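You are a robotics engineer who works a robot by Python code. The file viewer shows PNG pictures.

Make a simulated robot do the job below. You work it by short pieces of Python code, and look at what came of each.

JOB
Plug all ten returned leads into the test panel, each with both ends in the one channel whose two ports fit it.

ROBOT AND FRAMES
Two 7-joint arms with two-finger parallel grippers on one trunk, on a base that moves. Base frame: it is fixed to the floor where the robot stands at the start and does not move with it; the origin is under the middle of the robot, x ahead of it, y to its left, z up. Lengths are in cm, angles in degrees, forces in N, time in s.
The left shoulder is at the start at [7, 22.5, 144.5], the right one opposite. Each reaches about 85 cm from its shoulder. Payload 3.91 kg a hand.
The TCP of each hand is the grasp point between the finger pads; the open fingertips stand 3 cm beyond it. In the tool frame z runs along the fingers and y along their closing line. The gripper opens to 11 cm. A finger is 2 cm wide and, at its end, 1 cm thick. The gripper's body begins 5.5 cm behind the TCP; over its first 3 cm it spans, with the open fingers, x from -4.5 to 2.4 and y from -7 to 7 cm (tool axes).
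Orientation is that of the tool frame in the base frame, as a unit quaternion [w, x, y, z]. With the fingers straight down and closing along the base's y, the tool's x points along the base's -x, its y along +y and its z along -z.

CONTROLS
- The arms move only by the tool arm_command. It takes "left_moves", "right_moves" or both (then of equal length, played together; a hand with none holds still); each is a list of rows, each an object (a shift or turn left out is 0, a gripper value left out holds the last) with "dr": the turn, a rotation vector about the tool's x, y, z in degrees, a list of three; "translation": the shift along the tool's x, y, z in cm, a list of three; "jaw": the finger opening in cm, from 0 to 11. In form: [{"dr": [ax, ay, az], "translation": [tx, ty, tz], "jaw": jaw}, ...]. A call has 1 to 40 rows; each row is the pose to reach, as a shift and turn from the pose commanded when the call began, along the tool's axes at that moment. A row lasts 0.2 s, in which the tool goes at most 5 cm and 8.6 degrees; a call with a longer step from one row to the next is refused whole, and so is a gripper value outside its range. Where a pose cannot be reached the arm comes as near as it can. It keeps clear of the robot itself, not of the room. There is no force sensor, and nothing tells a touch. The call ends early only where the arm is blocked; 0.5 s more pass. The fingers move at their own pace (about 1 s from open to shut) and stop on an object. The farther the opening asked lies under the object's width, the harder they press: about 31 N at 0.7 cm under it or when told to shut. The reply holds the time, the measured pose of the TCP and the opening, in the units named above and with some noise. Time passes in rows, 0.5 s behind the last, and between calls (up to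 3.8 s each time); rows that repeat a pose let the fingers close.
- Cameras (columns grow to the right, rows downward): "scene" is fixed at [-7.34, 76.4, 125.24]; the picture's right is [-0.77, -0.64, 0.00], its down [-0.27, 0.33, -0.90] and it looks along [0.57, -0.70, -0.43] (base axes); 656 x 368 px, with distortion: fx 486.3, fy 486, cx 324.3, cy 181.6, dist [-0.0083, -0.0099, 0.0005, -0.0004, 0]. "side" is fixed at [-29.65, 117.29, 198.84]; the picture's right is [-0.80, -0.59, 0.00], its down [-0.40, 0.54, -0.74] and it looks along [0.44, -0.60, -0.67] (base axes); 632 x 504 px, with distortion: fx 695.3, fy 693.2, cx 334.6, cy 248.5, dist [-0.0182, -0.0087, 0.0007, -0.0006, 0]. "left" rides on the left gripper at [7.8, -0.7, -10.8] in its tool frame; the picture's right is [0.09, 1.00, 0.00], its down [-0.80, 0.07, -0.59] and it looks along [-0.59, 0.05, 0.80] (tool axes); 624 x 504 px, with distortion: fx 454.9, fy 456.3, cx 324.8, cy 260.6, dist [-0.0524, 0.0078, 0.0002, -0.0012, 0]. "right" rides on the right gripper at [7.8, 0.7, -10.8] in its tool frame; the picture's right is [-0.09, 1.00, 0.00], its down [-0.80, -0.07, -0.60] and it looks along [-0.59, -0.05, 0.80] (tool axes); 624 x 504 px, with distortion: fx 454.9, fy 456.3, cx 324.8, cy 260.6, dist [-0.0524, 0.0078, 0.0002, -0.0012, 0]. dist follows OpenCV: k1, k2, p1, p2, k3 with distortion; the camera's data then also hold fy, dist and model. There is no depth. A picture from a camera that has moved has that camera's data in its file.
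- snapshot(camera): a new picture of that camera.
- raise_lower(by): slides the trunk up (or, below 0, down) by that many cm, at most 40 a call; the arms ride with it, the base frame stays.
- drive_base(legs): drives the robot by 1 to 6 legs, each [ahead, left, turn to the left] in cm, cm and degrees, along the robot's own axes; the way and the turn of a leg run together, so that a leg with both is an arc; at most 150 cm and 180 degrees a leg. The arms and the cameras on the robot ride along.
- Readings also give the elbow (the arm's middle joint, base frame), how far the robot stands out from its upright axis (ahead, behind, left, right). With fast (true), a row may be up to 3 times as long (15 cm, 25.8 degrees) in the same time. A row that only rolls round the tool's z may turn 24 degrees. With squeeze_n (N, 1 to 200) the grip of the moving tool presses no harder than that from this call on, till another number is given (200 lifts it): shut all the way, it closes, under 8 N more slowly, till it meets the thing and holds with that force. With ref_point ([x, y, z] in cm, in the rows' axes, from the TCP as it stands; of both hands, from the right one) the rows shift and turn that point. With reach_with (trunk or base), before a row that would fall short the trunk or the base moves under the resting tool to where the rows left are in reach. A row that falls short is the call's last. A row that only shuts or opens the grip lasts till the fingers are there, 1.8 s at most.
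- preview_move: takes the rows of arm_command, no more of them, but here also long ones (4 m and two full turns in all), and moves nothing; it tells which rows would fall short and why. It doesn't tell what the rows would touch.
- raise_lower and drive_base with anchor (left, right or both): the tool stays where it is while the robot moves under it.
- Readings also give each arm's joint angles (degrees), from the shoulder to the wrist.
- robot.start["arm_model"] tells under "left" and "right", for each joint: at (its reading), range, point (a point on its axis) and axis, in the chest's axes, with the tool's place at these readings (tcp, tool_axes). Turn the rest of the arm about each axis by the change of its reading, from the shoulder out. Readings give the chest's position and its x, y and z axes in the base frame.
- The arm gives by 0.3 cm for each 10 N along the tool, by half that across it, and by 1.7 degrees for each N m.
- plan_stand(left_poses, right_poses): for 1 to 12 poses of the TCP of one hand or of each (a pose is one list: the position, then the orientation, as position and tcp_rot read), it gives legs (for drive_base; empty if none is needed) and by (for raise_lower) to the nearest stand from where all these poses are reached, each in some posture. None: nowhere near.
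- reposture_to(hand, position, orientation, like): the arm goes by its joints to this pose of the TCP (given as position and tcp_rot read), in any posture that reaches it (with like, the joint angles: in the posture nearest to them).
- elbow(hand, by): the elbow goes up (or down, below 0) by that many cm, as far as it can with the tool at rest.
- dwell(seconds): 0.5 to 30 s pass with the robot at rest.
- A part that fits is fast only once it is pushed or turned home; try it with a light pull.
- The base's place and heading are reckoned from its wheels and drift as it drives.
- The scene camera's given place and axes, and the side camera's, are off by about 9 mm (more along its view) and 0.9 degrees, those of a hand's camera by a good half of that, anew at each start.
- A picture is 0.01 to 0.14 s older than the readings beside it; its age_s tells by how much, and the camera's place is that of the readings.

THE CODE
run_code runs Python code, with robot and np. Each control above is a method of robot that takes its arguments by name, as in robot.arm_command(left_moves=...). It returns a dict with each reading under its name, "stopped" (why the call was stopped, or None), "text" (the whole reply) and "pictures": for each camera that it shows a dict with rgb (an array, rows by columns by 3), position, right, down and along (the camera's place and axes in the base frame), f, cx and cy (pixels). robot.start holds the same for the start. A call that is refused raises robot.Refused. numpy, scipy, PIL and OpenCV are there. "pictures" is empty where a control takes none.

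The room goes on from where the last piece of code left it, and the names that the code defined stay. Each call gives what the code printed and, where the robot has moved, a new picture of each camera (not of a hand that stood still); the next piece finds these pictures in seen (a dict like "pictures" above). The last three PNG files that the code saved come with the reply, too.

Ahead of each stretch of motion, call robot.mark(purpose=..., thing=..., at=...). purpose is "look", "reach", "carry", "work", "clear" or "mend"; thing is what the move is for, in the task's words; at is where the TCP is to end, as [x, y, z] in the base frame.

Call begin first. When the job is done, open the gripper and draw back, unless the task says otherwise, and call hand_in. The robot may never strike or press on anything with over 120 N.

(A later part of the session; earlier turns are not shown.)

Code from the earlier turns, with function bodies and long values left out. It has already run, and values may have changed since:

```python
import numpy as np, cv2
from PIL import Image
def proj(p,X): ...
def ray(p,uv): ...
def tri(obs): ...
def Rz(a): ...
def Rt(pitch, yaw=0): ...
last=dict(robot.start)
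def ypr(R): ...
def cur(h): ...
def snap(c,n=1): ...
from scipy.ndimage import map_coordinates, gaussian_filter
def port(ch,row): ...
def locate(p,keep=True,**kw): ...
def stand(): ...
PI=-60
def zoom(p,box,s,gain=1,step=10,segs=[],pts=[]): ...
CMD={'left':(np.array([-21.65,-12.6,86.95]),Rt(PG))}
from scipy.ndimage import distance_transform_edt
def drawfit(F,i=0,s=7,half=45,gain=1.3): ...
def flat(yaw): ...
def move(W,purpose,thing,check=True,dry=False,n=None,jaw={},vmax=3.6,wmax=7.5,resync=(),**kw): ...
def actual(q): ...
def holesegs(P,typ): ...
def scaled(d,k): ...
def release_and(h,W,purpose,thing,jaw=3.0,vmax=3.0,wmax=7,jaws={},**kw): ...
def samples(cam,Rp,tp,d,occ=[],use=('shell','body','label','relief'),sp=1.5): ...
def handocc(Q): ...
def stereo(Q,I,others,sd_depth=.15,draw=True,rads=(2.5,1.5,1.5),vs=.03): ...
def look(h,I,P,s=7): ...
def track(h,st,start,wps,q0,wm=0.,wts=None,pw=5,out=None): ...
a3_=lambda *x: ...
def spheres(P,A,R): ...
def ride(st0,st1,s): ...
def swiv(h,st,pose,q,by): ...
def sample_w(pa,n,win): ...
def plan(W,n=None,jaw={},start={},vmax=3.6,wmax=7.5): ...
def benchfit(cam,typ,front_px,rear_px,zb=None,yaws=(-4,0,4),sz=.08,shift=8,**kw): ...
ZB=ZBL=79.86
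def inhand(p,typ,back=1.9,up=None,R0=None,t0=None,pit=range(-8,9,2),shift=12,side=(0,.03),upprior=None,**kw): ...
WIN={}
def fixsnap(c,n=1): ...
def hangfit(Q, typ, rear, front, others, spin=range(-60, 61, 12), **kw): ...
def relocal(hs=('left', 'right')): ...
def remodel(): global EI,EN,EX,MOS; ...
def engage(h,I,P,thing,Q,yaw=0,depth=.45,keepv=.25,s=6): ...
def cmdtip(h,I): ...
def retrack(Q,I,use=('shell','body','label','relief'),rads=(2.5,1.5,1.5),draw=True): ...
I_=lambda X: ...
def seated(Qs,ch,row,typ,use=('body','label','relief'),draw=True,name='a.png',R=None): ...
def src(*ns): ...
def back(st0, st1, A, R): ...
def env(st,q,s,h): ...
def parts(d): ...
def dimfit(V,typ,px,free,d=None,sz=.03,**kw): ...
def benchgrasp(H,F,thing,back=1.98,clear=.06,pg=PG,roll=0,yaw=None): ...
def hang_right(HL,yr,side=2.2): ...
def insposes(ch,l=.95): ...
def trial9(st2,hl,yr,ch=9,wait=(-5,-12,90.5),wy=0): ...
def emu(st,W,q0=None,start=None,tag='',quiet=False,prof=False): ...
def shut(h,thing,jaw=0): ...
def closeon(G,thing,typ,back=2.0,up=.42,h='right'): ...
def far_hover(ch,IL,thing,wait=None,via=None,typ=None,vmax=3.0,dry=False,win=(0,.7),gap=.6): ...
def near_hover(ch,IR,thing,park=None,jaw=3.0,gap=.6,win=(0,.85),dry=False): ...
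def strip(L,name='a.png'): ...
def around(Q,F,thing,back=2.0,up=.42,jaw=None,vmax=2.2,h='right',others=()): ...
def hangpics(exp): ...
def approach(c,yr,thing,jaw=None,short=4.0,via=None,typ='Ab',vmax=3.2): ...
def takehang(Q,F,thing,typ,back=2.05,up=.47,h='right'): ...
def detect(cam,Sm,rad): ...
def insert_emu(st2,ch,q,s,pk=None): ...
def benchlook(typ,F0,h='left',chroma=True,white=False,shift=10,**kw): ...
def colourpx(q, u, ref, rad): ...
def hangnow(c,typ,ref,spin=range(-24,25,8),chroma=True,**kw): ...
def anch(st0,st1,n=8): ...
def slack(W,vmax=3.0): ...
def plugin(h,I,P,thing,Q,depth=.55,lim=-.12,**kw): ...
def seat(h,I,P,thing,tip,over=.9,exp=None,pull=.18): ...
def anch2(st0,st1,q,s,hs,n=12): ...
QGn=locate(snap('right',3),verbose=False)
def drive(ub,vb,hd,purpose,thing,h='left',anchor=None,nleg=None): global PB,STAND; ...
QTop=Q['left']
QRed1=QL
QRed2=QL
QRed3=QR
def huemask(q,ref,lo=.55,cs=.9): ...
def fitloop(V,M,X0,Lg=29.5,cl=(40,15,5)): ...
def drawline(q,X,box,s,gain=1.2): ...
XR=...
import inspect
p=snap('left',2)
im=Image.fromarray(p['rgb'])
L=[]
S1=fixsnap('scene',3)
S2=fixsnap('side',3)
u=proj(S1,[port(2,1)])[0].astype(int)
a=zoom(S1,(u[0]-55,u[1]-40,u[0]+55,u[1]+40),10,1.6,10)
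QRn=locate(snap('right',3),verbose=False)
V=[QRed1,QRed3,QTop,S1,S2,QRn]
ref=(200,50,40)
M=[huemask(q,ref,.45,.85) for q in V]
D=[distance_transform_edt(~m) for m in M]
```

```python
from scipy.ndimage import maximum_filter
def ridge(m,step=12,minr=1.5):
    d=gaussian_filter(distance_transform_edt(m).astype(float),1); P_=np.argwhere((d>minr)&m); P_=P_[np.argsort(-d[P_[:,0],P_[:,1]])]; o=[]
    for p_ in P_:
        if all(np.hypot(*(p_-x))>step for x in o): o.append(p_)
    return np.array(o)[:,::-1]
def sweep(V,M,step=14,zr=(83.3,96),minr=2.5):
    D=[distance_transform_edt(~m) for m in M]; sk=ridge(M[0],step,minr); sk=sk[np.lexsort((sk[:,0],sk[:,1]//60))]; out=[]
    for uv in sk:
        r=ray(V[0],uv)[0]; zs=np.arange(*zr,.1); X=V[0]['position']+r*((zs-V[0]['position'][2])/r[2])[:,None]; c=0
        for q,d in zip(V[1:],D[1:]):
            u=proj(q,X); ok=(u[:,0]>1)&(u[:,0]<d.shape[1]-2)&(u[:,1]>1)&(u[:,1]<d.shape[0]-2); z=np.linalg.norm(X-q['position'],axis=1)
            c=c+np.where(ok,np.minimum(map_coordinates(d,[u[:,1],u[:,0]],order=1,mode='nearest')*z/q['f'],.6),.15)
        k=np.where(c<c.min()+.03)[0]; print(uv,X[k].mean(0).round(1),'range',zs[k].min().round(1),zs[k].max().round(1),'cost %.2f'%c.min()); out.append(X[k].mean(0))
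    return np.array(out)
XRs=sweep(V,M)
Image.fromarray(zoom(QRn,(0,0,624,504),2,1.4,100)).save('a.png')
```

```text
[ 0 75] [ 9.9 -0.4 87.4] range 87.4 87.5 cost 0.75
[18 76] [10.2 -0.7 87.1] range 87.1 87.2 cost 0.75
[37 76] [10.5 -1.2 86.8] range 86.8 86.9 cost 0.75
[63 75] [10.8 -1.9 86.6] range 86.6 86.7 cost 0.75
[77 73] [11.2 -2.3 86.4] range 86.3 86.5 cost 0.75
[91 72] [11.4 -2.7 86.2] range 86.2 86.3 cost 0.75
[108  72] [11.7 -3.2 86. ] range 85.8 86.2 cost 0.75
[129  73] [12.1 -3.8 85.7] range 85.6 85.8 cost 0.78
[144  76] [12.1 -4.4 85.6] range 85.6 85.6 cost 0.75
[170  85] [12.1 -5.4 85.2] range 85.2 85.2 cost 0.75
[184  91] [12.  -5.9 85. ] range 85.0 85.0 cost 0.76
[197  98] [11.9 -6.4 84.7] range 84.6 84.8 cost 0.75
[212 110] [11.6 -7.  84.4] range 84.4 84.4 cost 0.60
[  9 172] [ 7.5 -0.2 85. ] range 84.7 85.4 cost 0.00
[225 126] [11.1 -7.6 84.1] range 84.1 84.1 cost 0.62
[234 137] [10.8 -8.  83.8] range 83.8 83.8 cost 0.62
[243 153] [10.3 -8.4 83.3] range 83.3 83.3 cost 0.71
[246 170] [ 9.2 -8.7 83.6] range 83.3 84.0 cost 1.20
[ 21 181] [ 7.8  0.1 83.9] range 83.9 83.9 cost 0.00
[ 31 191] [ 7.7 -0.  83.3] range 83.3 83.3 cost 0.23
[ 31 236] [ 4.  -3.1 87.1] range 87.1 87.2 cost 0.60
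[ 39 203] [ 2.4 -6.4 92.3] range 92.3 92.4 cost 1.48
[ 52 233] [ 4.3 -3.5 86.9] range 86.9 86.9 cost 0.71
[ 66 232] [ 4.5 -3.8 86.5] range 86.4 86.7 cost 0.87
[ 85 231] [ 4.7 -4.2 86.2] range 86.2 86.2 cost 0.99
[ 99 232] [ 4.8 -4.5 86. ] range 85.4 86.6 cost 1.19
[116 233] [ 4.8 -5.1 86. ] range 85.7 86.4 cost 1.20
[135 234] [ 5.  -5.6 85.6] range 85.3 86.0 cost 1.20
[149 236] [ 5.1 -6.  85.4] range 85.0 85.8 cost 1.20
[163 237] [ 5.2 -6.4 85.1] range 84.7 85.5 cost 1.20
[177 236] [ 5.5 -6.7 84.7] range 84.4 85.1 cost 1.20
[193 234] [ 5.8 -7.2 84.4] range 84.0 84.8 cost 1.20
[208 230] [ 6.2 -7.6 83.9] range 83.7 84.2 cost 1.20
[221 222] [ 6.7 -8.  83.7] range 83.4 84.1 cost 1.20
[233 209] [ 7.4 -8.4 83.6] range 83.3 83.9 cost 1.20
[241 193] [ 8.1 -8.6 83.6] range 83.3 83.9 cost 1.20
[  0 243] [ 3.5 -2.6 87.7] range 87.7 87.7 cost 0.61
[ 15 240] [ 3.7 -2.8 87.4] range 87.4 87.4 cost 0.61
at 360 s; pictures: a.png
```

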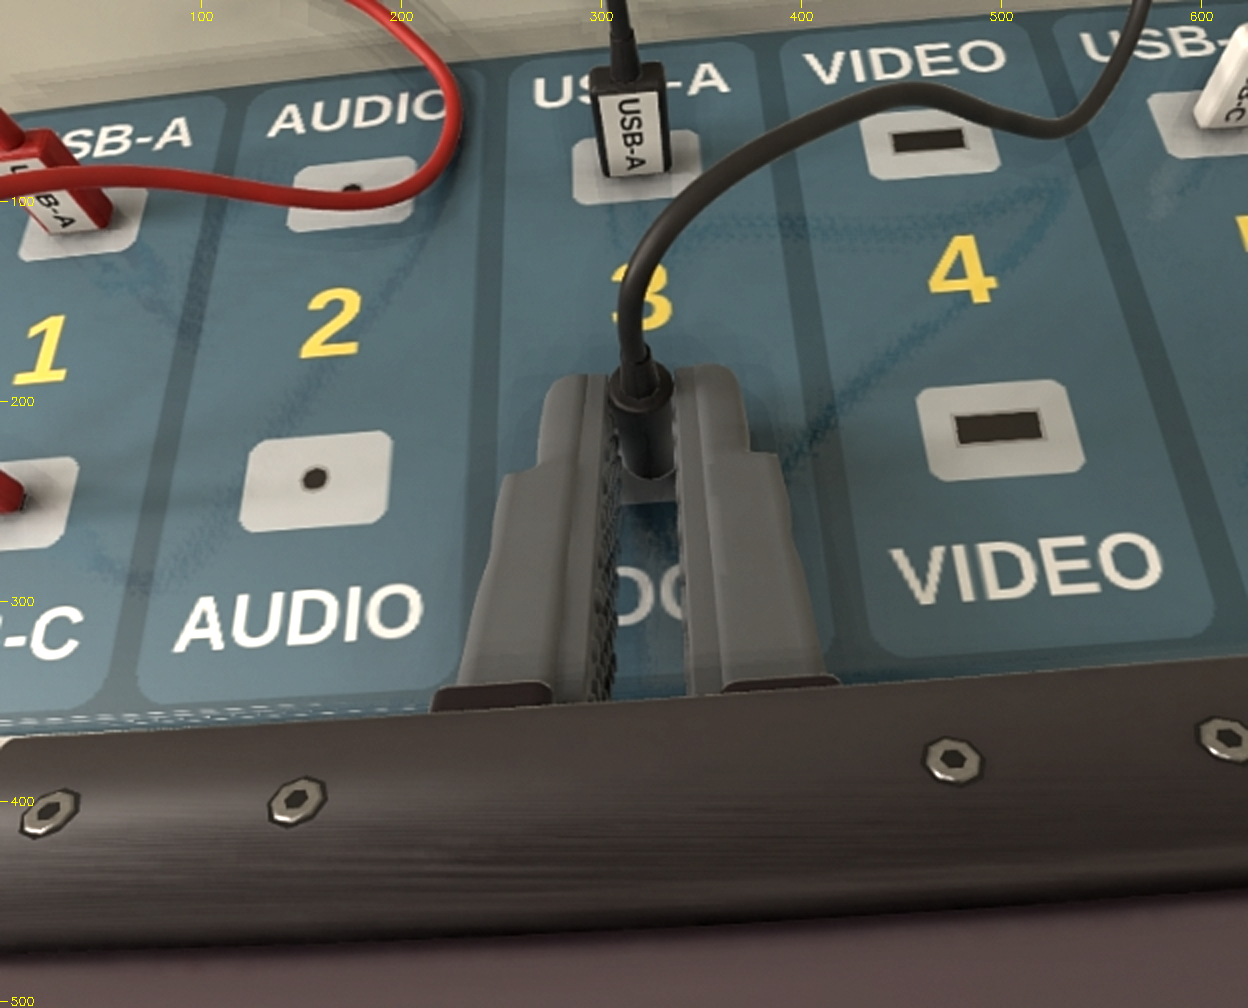

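```python
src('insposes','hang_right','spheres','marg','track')
print(robot.start['arm_model']['left'])
Image.fromarray(zoom(QGn,(0,0,624,504),2,1.4,100)).save('a.png')
```

```text
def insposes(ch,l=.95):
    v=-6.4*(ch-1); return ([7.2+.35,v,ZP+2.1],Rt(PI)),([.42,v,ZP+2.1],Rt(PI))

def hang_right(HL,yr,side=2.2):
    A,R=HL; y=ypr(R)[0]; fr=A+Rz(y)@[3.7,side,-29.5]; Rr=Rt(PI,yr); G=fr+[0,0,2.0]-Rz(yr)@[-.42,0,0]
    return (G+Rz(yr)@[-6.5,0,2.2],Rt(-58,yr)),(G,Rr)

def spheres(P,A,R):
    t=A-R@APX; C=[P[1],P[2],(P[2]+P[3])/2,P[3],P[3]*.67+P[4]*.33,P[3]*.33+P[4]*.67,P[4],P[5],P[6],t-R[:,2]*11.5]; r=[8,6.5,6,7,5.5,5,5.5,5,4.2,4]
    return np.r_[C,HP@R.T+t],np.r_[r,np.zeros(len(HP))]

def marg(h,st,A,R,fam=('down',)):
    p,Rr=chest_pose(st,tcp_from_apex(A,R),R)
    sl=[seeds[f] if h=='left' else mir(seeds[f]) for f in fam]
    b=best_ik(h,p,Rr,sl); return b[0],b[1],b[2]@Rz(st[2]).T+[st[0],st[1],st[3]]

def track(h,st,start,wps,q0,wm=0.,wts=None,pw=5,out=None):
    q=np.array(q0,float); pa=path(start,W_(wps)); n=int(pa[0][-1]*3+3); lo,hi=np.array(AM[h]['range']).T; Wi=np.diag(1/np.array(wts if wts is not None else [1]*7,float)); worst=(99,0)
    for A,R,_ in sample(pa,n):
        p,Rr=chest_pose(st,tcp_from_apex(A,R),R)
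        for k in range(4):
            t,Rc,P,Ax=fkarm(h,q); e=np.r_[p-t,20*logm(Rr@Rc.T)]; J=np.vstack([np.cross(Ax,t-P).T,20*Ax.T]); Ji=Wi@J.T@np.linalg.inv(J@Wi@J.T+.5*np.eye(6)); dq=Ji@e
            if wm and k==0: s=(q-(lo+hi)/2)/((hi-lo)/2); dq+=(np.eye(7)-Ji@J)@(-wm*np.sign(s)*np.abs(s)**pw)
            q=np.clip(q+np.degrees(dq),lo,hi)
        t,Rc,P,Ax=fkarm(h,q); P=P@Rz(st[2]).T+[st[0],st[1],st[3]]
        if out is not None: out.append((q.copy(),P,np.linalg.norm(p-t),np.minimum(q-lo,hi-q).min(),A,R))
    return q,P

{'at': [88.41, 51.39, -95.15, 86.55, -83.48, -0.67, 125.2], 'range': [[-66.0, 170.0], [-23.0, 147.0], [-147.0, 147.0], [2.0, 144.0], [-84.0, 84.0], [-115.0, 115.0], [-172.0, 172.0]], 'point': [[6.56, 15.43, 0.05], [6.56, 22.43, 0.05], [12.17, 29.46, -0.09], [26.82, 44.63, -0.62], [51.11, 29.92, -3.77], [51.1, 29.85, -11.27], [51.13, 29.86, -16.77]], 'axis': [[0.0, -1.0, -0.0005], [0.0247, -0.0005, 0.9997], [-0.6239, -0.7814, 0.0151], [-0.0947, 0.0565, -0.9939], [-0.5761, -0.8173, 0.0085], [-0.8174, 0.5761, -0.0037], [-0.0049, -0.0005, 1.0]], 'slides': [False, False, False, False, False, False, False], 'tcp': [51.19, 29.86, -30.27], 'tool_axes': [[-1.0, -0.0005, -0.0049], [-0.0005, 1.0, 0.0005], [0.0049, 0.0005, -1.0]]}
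at 360 s; pictures: a.png
```

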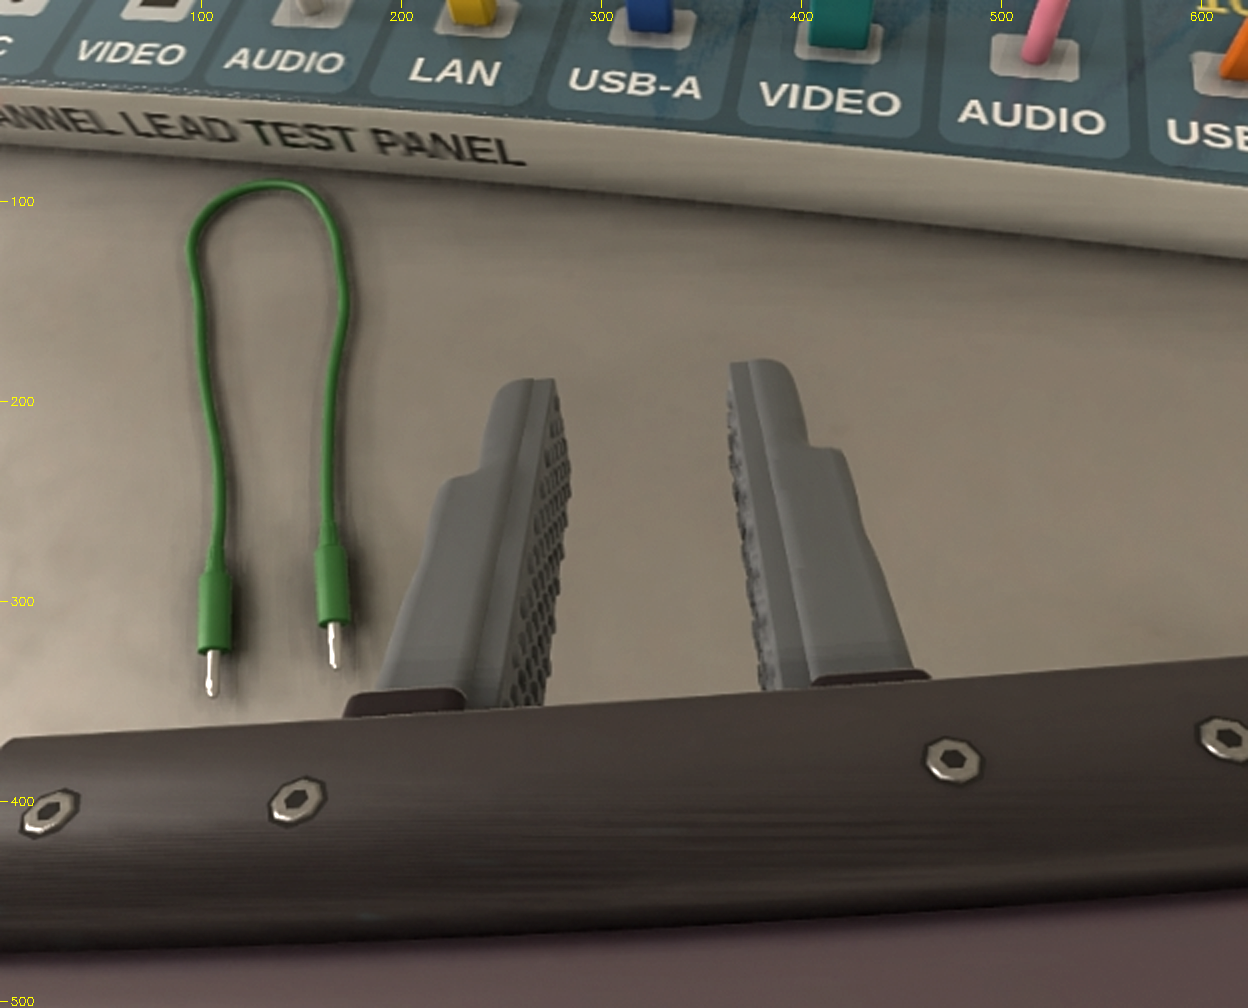

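```python
QGn['chroma']=True
Fg=benchfit(QGn,'AU',np.array([106.5,325]),np.array([107.5,284]),sz=.06,shift=8)
a=Fg['R'][:,0]; yg=np.degrees(np.arctan2(-a[1],-a[0])); Ag=Fg['t']-a*2.1; Ag[2]=ZBL+.06; print(Fg['t'],yg,Ag)
st=stand(); b0=CMD['right'][0]
def greenseq(st,st2=None,HL=([-14,-19,116.5],Rt(-27,18)),yr=10):
    WIN.clear(); WIN.update(right=(0,.7),left=(.3,1))
    W={'right':[(b0+[-3,0,1.4],Rt(PI)),([-11,-28,91],Rt(PI,-4)),([-18,-47,92],Rt(PI,-10))],'left':[([-17,-14,92],Rt(12,10)),(Ag+[.5,0,3.3],Rt(30,yg))]}
    q,s=emu(st,W,tag='go'); WIN.clear()
    q,s=emu(st,{'left':[(Ag,Rt(30,yg))]},q,s,'grasp')
    q,s=emu(st,{'left':[(Ag+[0,0,5],Rt(28,yg)),([-18,-26,100],Rt(3,yg)),([-15.5,-22,110.5],Rt(-18,yg)),HL]},q,s,'lift')
    hv,G=hang_right((np.array(HL[0],float),HL[1]),yr)
    q,s=emu(st,{'right':[hv,G]},q,s,'take')
    if st2 is not None: s=ride(st,st2,s); st=st2
    return insert_emu(st,2,q,s)
for st2 in (None,(st[0],st[1]+3,st[2],st[3]),(st[0],st[1]+6,st[2],st[3]),(st[0],st[1],st[2]+6,st[3])):
    print(st2); greenseq(st,st2)
```

```text
fit n 97 chi 0.63 dx [ 0.06 -0.19 -0.   -0.   -0.04  2.14] sd [0.03 0.03 0.06 1.   0.93 0.62] {}
plug front [-23.08 -29.62  80.31] bench 79.86 ypr [22.8  0.   0. ]
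[-23.083 -29.619  80.307] 22.751023073705685 [-21.146 -28.807  79.92 ]
None
go | r err 0.0 m 26 v>-62.5 u<-0.0 q[20, 68, -69, 110, 21, -27, -117] elb[-65, -56, 120] | l err 0.0 m  8 v>-33.5 u<-4.0 q[70, -3, -106, 47, -63, 25, 6] elb[-20, 0, 122] | apart 5.9 at 0.05
grasp | l err 0.0 m 16 v>-33.5 u<-4.4 q[67, -7, -109, 40, -60, 27, 4] elb[-21, -1, 120] | apart 10.6 at 0.50
lift | l err 0.0 m  1 v>-33.7 u<-4.9 q[133, -1, -114, 103, -79, 19, 43] elb[-24, 3, 153] | apart 8.6 at 0.20
take | r err 0.0 m 24 v>-62.4 u<-10.2 q[25, 27, -82, 98, 25, -36, -142] elb[-54, -44, 108] | apart 11.1 at 1.00
  far 2 | l err 0.2 m  0 v>-27.1 u<7.6 q[82, 13, -146, 78, -34, -57, 3] elb[-15, 8, 127] | r err 0.0 m 31 v>-52.9 u<-5.0 q[29, 23, -77, 91, 25, -41, -137] elb[-51, -43, 108] | apart 3.3 at 1.00
  near | l err 3.5 m  0 v>-11.7 u<7.2 q[100, 71, -121, 124, -64, -23, -23] elb[-24, 35, 133] | r err 0.0 m 15 v>-49.5 u<0.4 q[31, -8, -84, 54, 30, -35, -134] elb[-44, -28, 108] | apart 3.5 at 0.00
(np.float64(-58.522192200546705), np.float64(-2.0354125188135477), np.float64(-21.13248943288788), np.float64(132.4956879506492))
go | r err 0.0 m 26 v>-62.5 u<-0.0 q[20, 68, -69, 110, 21, -27, -117] elb[-65, -56, 120] | l err 0.0 m  8 v>-33.5 u<-4.0 q[70, -3, -106, 47, -63, 25, 6] elb[-20, 0, 122] | apart 5.9 at 0.05
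grasp | l err 0.0 m 16 v>-33.5 u<-4.4 q[67, -7, -109, 40, -60, 27, 4] elb[-21, -1, 120] | apart 10.6 at 0.50
lift | l err 0.0 m  1 v>-33.7 u<-4.9 q[133, -1, -114, 103, -79, 19, 43] elb[-24, 3, 153] | apart 8.6 at 0.20
take | r err 0.0 m 24 v>-62.4 u<-10.2 q[25, 27, -82, 98, 25, -36, -142] elb[-54, -44, 108] | apart 11.1 at 1.00
  far 2 | l err 0.1 m  0 v>-24.2 u<7.6 q[81, 8, -145, 73, -39, -55, 6] elb[-16, 9, 126] | r err 0.0 m 31 v>-50.7 u<-5.0 q[29, 27, -75, 93, 21, -39, -135] elb[-52, -42, 109] | apart 3.3 at 1.00
  near | l err 1.6 m  0 v>-11.9 u<7.2 q[103, 62, -126, 123, -62, -22, -16] elb[-21, 35, 135] | r err 0.0 m 20 v>-48.4 u<0.4 q[32, -3, -83, 59, 28, -35, -134] elb[-44, -28, 107] | apart 3.5 at 0.00
(np.float64(-58.522192200546705), np.float64(0.9645874811864523), np.float64(-21.13248943288788), np.float64(132.4956879506492))
go | r err 0.0 m 26 v>-62.5 u<-0.0 q[20, 68, -69, 110, 21, -27, -117] elb[-65, -56, 120] | l err 0.0 m  8 v>-33.5 u<-4.0 q[70, -3, -106, 47, -63, 25, 6] elb[-20, 0, 122] | apart 5.9 at 0.05
grasp | l err 0.0 m 16 v>-33.5 u<-4.4 q[67, -7, -109, 40, -60, 27, 4] elb[-21, -1, 120] | apart 10.6 at 0.50
lift | l err 0.0 m  1 v>-33.7 u<-4.9 q[133, -1, -114, 103, -79, 19, 43] elb[-24, 3, 153] | apart 8.6 at 0.20
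take | r err 0.0 m 24 v>-62.4 u<-10.2 q[25, 27, -82, 98, 25, -36, -142] elb[-54, -44, 108] | apart 11.1 at 1.00
  far 2 | l err 0.0 m  0 v>-21.3 u<7.6 q[80, 3, -144, 68, -42, -52, 8] elb[-17, 10, 126] | r err 0.0 m 31 v>-48.7 u<-5.0 q[29, 31, -73, 94, 17, -37, -132] elb[-53, -40, 110] | apart 3.3 at 1.00
  near | l err 0.0 m  1 v>-12.1 u<7.2 q[105, 54, -128, 121, -61, -20, -10] elb[-19, 35, 136] | r err 0.0 m 25 v>-47.0 u<0.4 q[32, 2, -82, 63, 26, -35, -134] elb[-45, -27, 107] | apart 3.5 at 0.00
(np.float64(-58.522192200546705), np.float64(-5.035412518813548), np.float64(-15.13248943288788), np.float64(132.4956879506492))
go | r err 0.0 m 26 v>-62.5 u<-0.0 q[20, 68, -69, 110, 21, -27, -117] elb[-65, -56, 120] | l err 0.0 m  8 v>-33.5 u<-4.0 q[70, -3, -106, 47, -63, 25, 6] elb[-20, 0, 122] | apart 5.9 at 0.05
grasp | l err 0.0 m 16 v>-33.5 u<-4.4 q[67, -7, -109, 40, -60, 27, 4] elb[-21, -1, 120] | apart 10.6 at 0.50
lift | l err 0.0 m  1 v>-33.7 u<-4.9 q[133, -1, -114, 103, -79, 19, 43] elb[-24, 3, 153] | apart 8.6 at 0.20
take | r err 0.0 m 24 v>-62.4 u<-10.2 q[25, 27, -82, 98, 25, -36, -142] elb[-54, -44, 108] | apart 11.1 at 1.00
  far 2 | l err 0.1 m  0 v>-24.2 u<7.6 q[81, 6, -146, 73, -32, -54, -1] elb[-17, 9, 126] | r err 0.0 m 30 v>-53.3 u<-5.0 q[27, 29, -76, 96, 29, -42, -137] elb[-49, -44, 109] | apart 3.3 at 1.00
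  near | l err 1.7 m  0 v>-11.7 u<7.2 q[102, 59, -124, 120, -61, -20, -22] elb[-24, 34, 135] | r err 0.0 m 22 v>-51.0 u<0.4 q[31, -1, -83, 61, 33, -39, -135] elb[-42, -30, 107] | apart 3.5 at 0.00
at 360 s; pictures: none, as the robot has not moved
```

```python
WIN.clear(); WIN.update(right=(0,.72),left=(.3,1))
W={'left':[([-17,-14,92],Rt(12,10)),(Ag+[.5,0,3.3],Rt(30,yg))],'right':[(b0+[-3,0,1.5],Rt(PI)),([-11,-28,91],Rt(PI,-4)),([-18,-47,92],Rt(PI,-10))]}
try: release_and('right',W,'reach','green lead',jaw=2.6,vmax=3.4,jaws={'left':2.6})
finally: WIN.clear()
H,F=benchlook('AU',dict(t=Fg['t'],R=flat(yg)),chroma=True)
print(last['left_joint angles'],last['right_joint angles'],last['t'])
```

```text
left apex [-20.59 -29.05  83.  ] ypr [22.3 30.  -0.4] cmd [-20.65 -28.81  83.22] gap 2.64 q [71, -2, -107, 49, -61, 25, 7] elbow [-19.   1. 122.] t 365.8 zc 132.52
right apex [-18.21 -47.42  91.97] ypr [-10.5 -59.8   0.5] cmd [-18. -47.  92.] gap 2.55 q [15, 68, -64, 111, 20, -26, -118] elbow [-66. -55. 120.] t 365.8 zc 132.52
fit n 109 chi 0.54 dx [ 0.09  0.06 -0.06 -0.02  0.24  2.06] sd [0.08 0.01 0.05 0.99 0.79 0.27] {}
plug front [-23.25 -29.62  80.25] bench 79.80 ypr [20.8 -0.2  0. ]
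[70.9, -2.0, -106.8, 49.2, -61.4, 25.2, 7.3] [14.8, 67.7, -63.8, 111.2, 20.3, -26.5, -118.3] 365.8
at 366 s; pictures: scene, right, left, side, a.png
```

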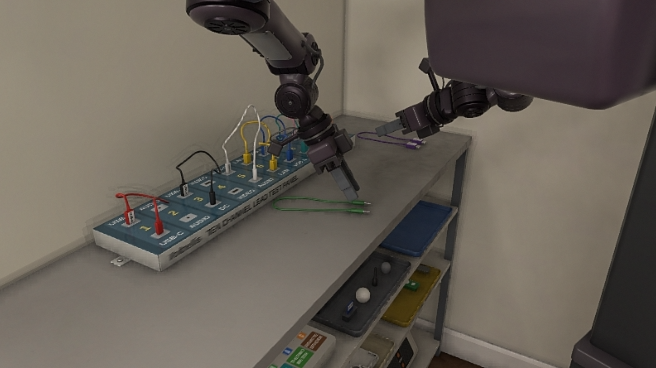

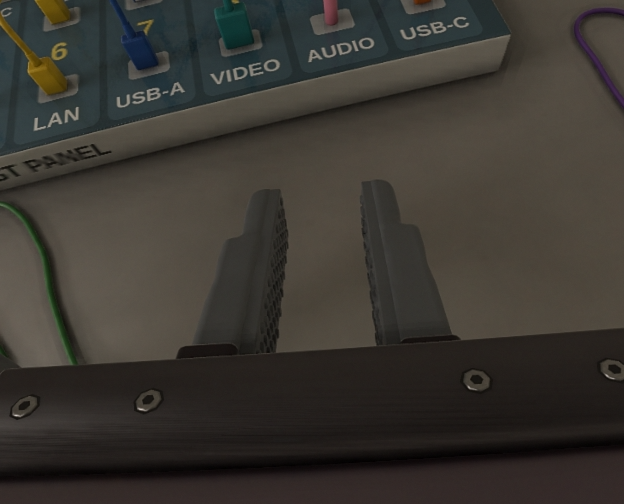

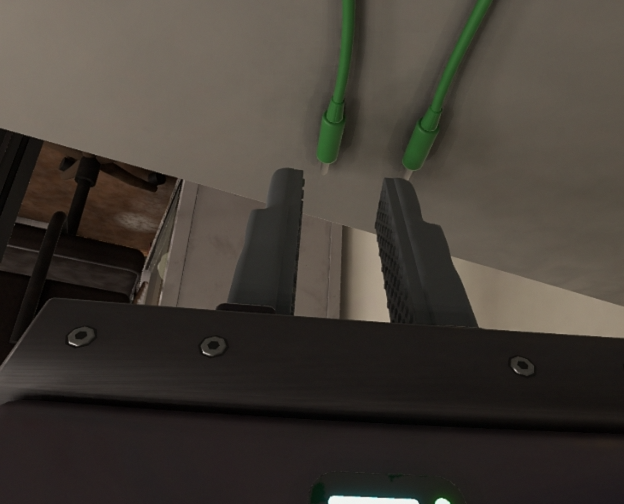

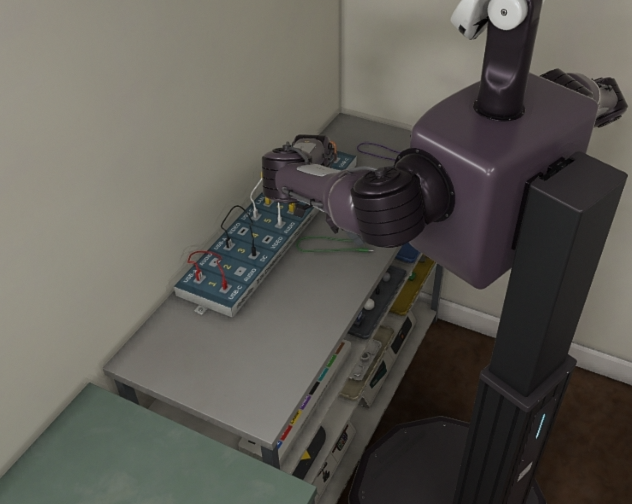

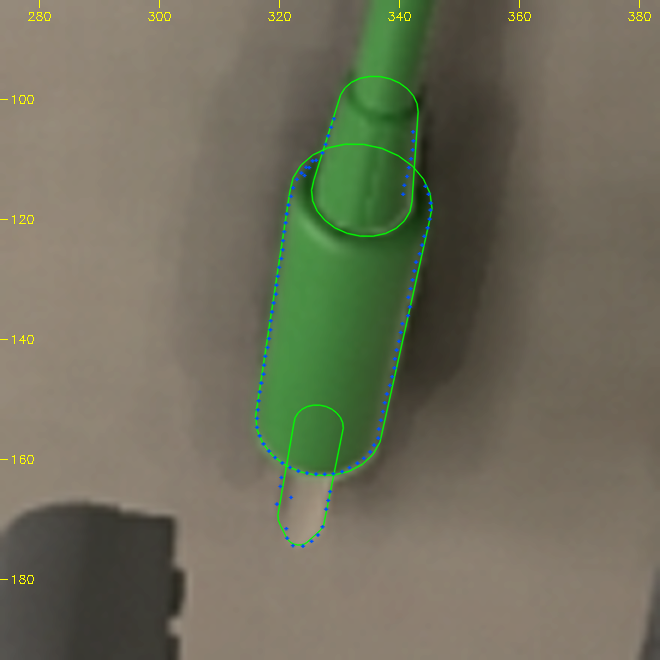

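```python
benchgrasp(H,F,'green lead',back=2.2,clear=.04)
pL=snap('left',3); IL=inhand(pL,'AU',back=2.1,upprior=(.41,.05),pit=(0,),shift=7,sr=(1,.7,1))
Image.fromarray(drawfit(IL,0,7,45,1.8)).save('a.png')
```

```text
left apex [-21.29 -28.79  79.93] ypr [21.4 30.1  0.2] cmd [-21.19 -28.84  79.84] gap 0.75 q [68, -6, -111, 41, -60, 28, 4] elbow [-21.  -1. 121.] t 367.7 zc 132.52
fit n 37 chi 0.57 dx [-0.08  0.   -0.   -0.01  0.19  0.04] sd [0.08 0.01 0.04 1.   0.6  0.29] {}
in hand: front/side/up [2.024 0.001 0.385] rot [-0.01  0.19  0.04] tip [3.384 0.002 0.381] coarse 0.128 (0, 0, 0)
at 368 s; pictures: scene, left, side, a.png
```

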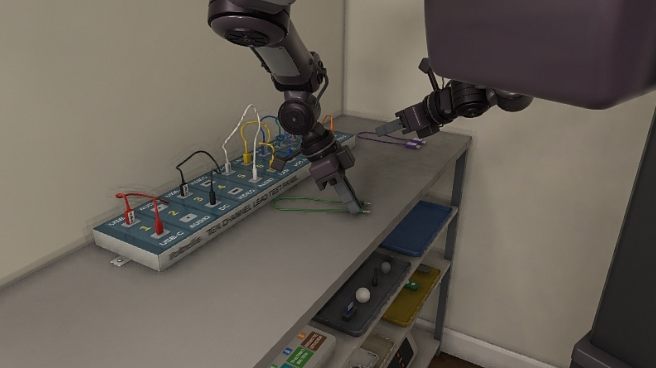

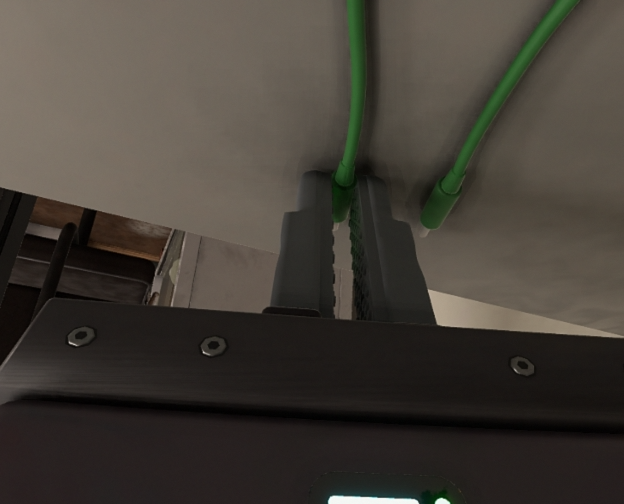

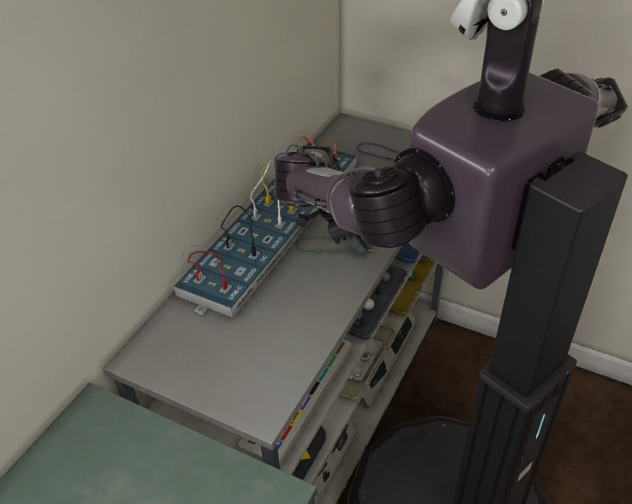

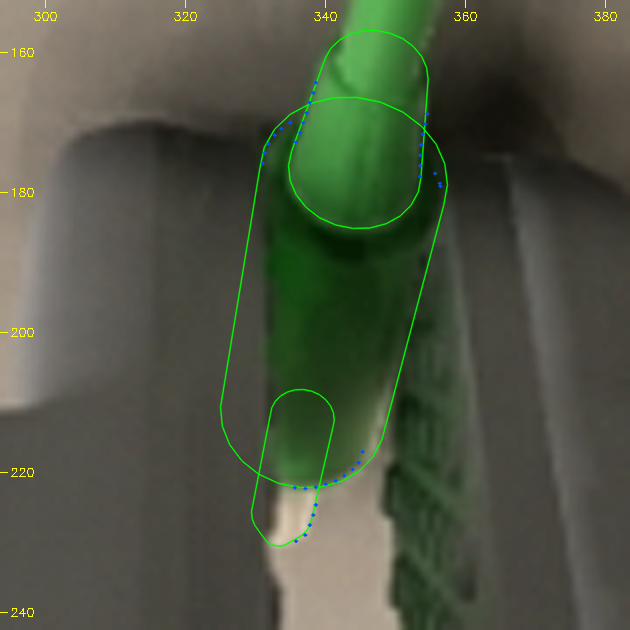

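```python
CMD['left']=cur('left'); A0=CMD['left'][0]; y0=ypr(CMD['left'][1])[0]
HL=(np.array([-14.5,-19,116.5]),Rt(-27,18))
W={'left':[(A0+[.2,0,5],Rt(28,y0)),([-18,-25.5,100],Rt(3,y0)),([-15.8,-21.5,110.5],Rt(-18,19)),HL]}
emu(stand(),W); move(W,'carry','green lead',vmax=2.4,wmax=6)
exp=HL[0]+Rz(18)@[5.5,1,-28.3]; S1,S2,QL=hangpics(exp); print(exp,last['left_finger_gap'])
```

```text
| l err 0.0 m  1 v>-33.7 u<-4.9 q[133, 0, -113, 104, -80, 19, 44] elb[-24, 3, 152] | apart 8.6 at 0.20
left apex [-14.56 -19.12 116.68] ypr [ 18.  -27.1   0.2] cmd [-14.5 -19.  116.5] gap 0.75 q [140, -3, -118, 106, -72, 24, 47] elbow [-27.   3. 155.] t 371.8 zc 132.78
[ -9.578 -16.349  88.2  ] 0.75
at 373 s; pictures: scene, left, side, a.png
```

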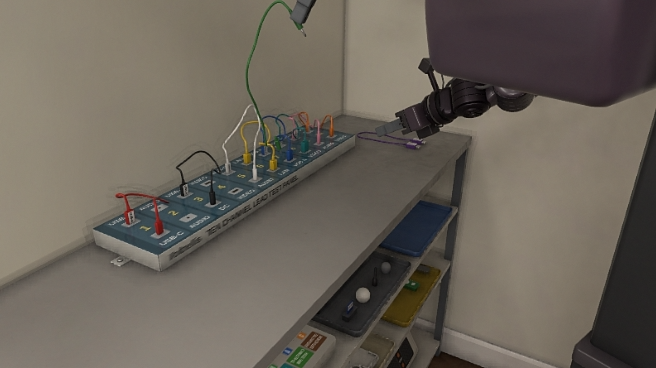

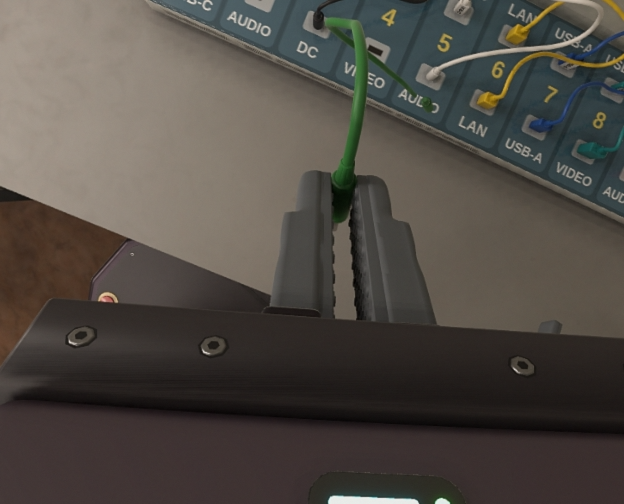

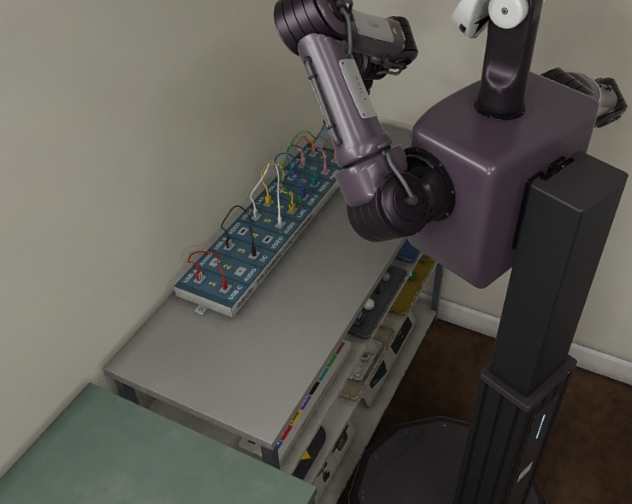

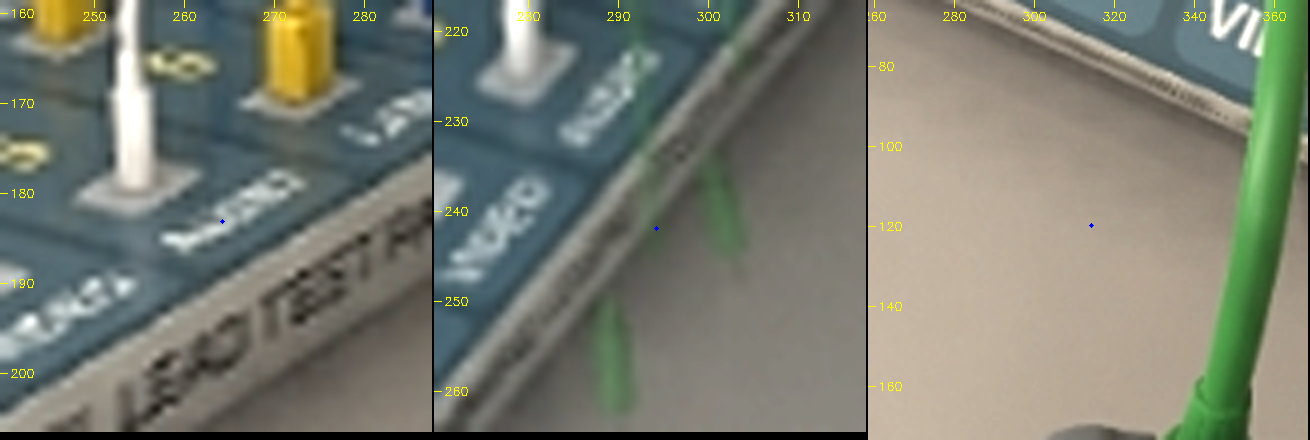

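```python
S1,S2,QL=hangpics(exp); print(last['t'],S1['read']['t'] if 'read' in S1 else '')
Image.fromarray(zoom(QL,(150,0,550,260),3,1.5,50)).save('b.png')
```

```text
371.8
at 378 s; pictures: a.png, b.png
```

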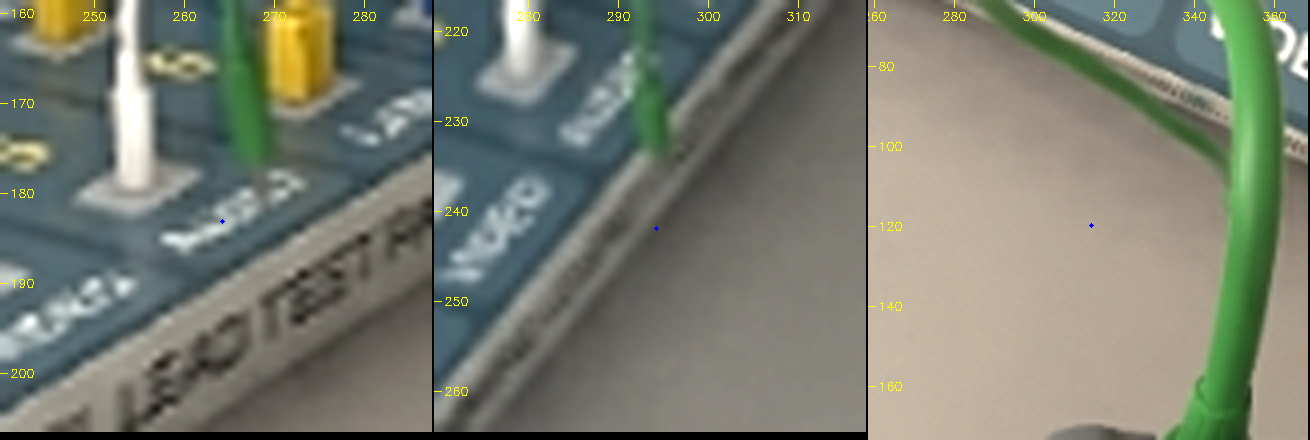

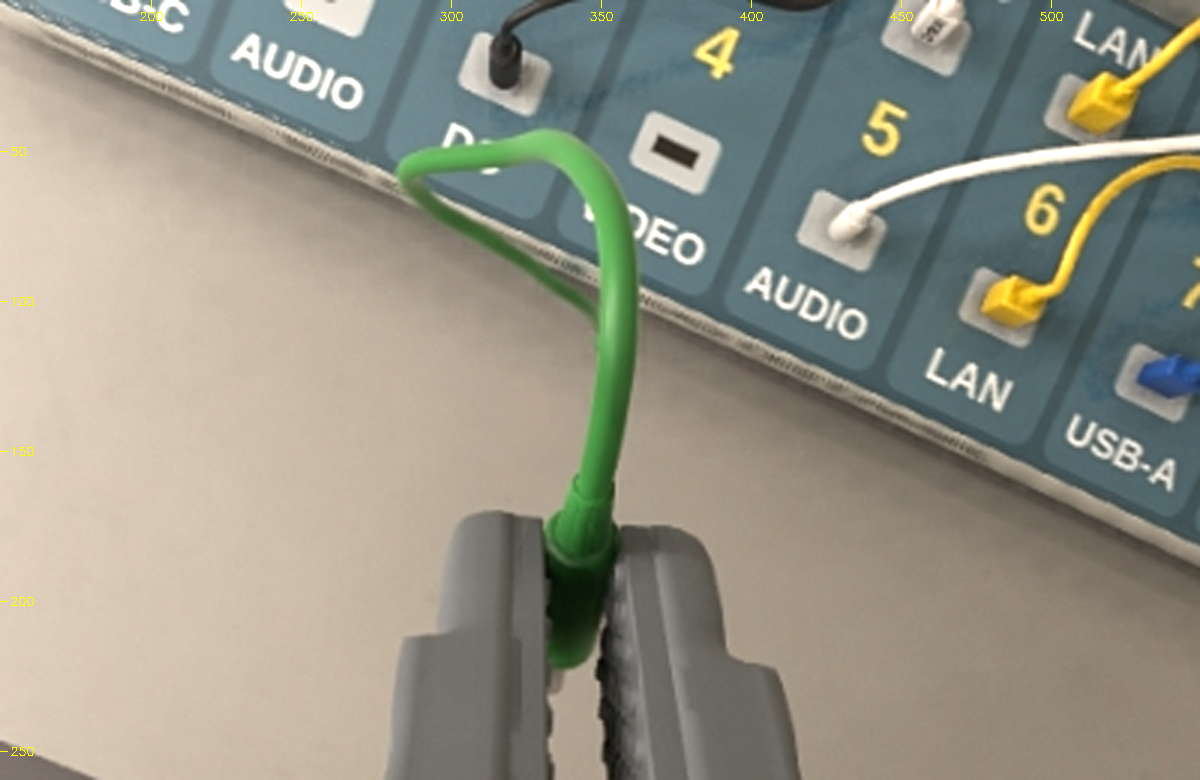

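```python
S1,S2,QL=hangpics(exp); gref=(60,125,55)
us=colourpx(S1,np.array([267,172.]),gref,7); ud=colourpx(S2,np.array([293.8,230]),gref,6); c,e=tri([(S1,us),(S2,ud)]); print(us,ud,c,e)
c,e=tri([(S1,np.array([267,172.])),(S2,np.array([293.8,230]))]); print(c,e)
Image.open('a.png').save('b.png')
QR,u=approach(c,6,'green lead',short=4.5,typ='AU',via=[([-18,-30,91.5],Rt(PI,0))],jaw=2.8)
```

```text
[265.379 175.199] [294.    234.308] [ -8.588 -18.083  88.875] [array([ 0.1, -0. ]), array([-0.,  0.])]
[ -7.709 -19.67   88.71 ] [array([-0.2,  0.1]), array([ 0.2, -0.1])]
 | r err 0.0 m 27 v>-62.3 u<-11.4 q[21, 32, -75, 103, 25, -38, -144] elb[-57, -46, 108] | apart 9.7 at 1.00
right apex [-11.94 -20.1   90.42] ypr [  5.8 -58.6   0.2] cmd [-11.74 -20.09  90.56] gap 2.77 q [19, 32, -74, 104, 25, -38, -145] elbow [-57. -45. 108.] t 382.9 zc 132.84
[[321.2  96.8]
 [326.  136.2]]
at 383 s; pictures: scene, right, side, b.png, a.png
```

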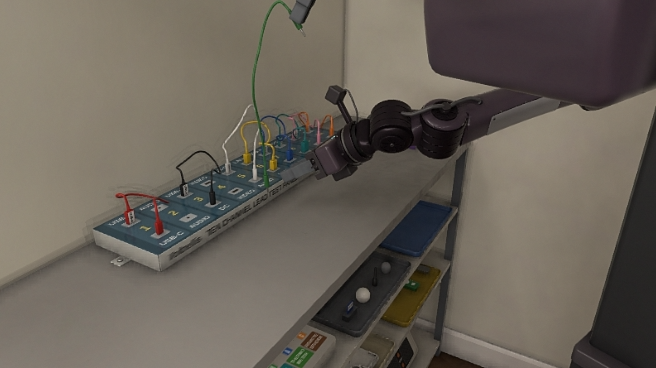

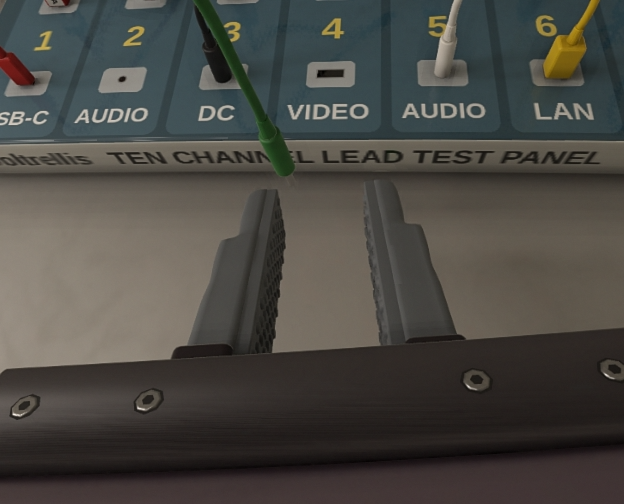

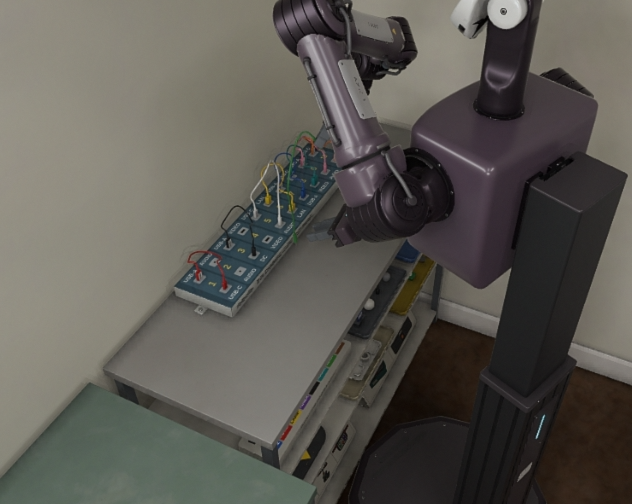

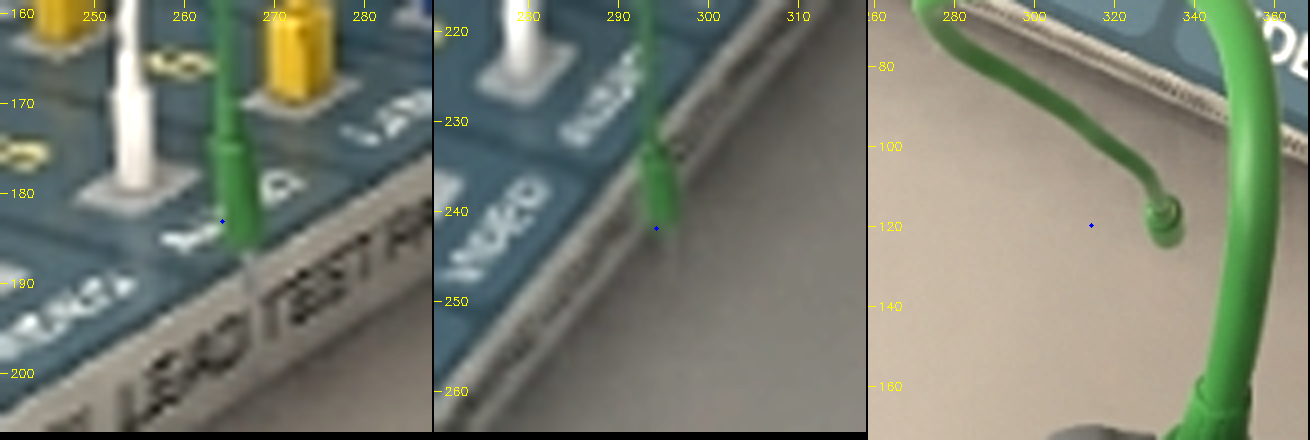

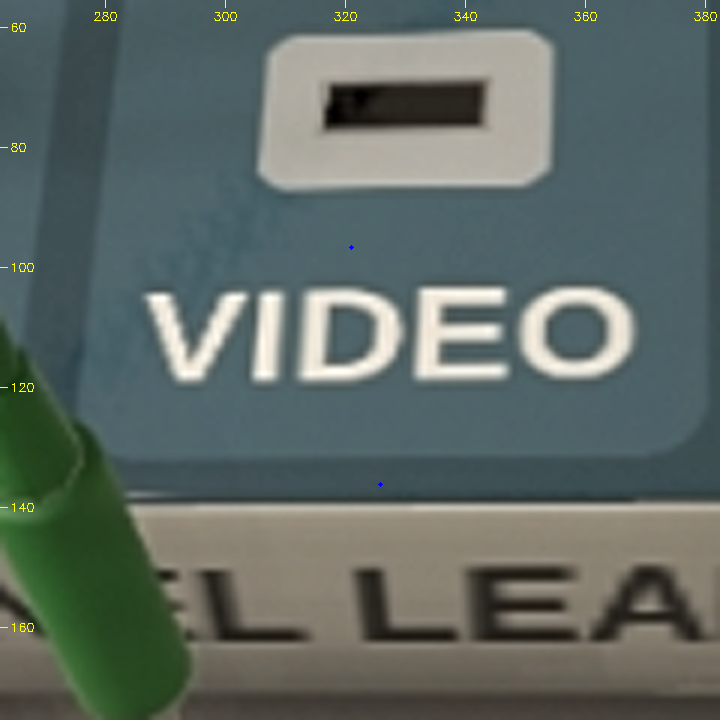

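```python
QR=locate(snap('right',3),verbose=False); QR['chroma']=True; S1=fixsnap('scene',2); QL=locate(snap('left',2),verbose=False); QR2=locate(snap('right',1),verbose=False)
strip([zoom(QR,(230,100,330,200),4,1.5,20),zoom(QR2,(230,100,330,200),4,1.5,20),zoom(S1,(252,162,282,198),11,1.6,10),zoom(QL,(312,95,352,140),9,1.5,10)])
```

```text
at 383 s; pictures: a.png
```

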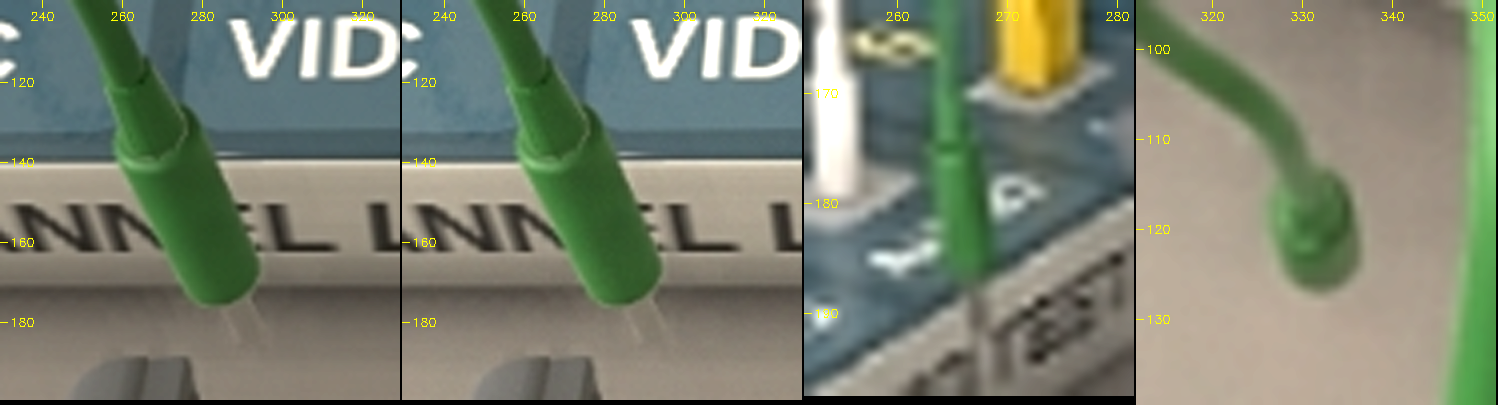

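```python
S1['chroma']=True; QL['chroma']=True
F=hangfit(QR,'AU',np.array([269,133.]),np.array([284.5,167.]),[(S1,np.array([265.5,180.5])),(QL,np.array([331.5,120.]))])
print(F['R'][:,0],F['sd'],actual(QR)[0])
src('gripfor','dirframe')
```

```text
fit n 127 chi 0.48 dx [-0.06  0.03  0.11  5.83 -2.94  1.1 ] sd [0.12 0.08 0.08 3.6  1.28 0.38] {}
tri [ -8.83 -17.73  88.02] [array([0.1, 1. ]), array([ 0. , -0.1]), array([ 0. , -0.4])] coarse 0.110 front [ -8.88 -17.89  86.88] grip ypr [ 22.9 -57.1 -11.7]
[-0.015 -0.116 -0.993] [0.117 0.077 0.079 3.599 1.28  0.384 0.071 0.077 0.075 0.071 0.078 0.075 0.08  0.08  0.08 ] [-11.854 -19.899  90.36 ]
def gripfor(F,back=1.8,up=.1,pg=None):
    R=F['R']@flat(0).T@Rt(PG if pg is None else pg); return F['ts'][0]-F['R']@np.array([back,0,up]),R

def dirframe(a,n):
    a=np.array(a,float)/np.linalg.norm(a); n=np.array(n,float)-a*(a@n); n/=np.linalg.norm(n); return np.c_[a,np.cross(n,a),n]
at 383 s; pictures: a.png
```

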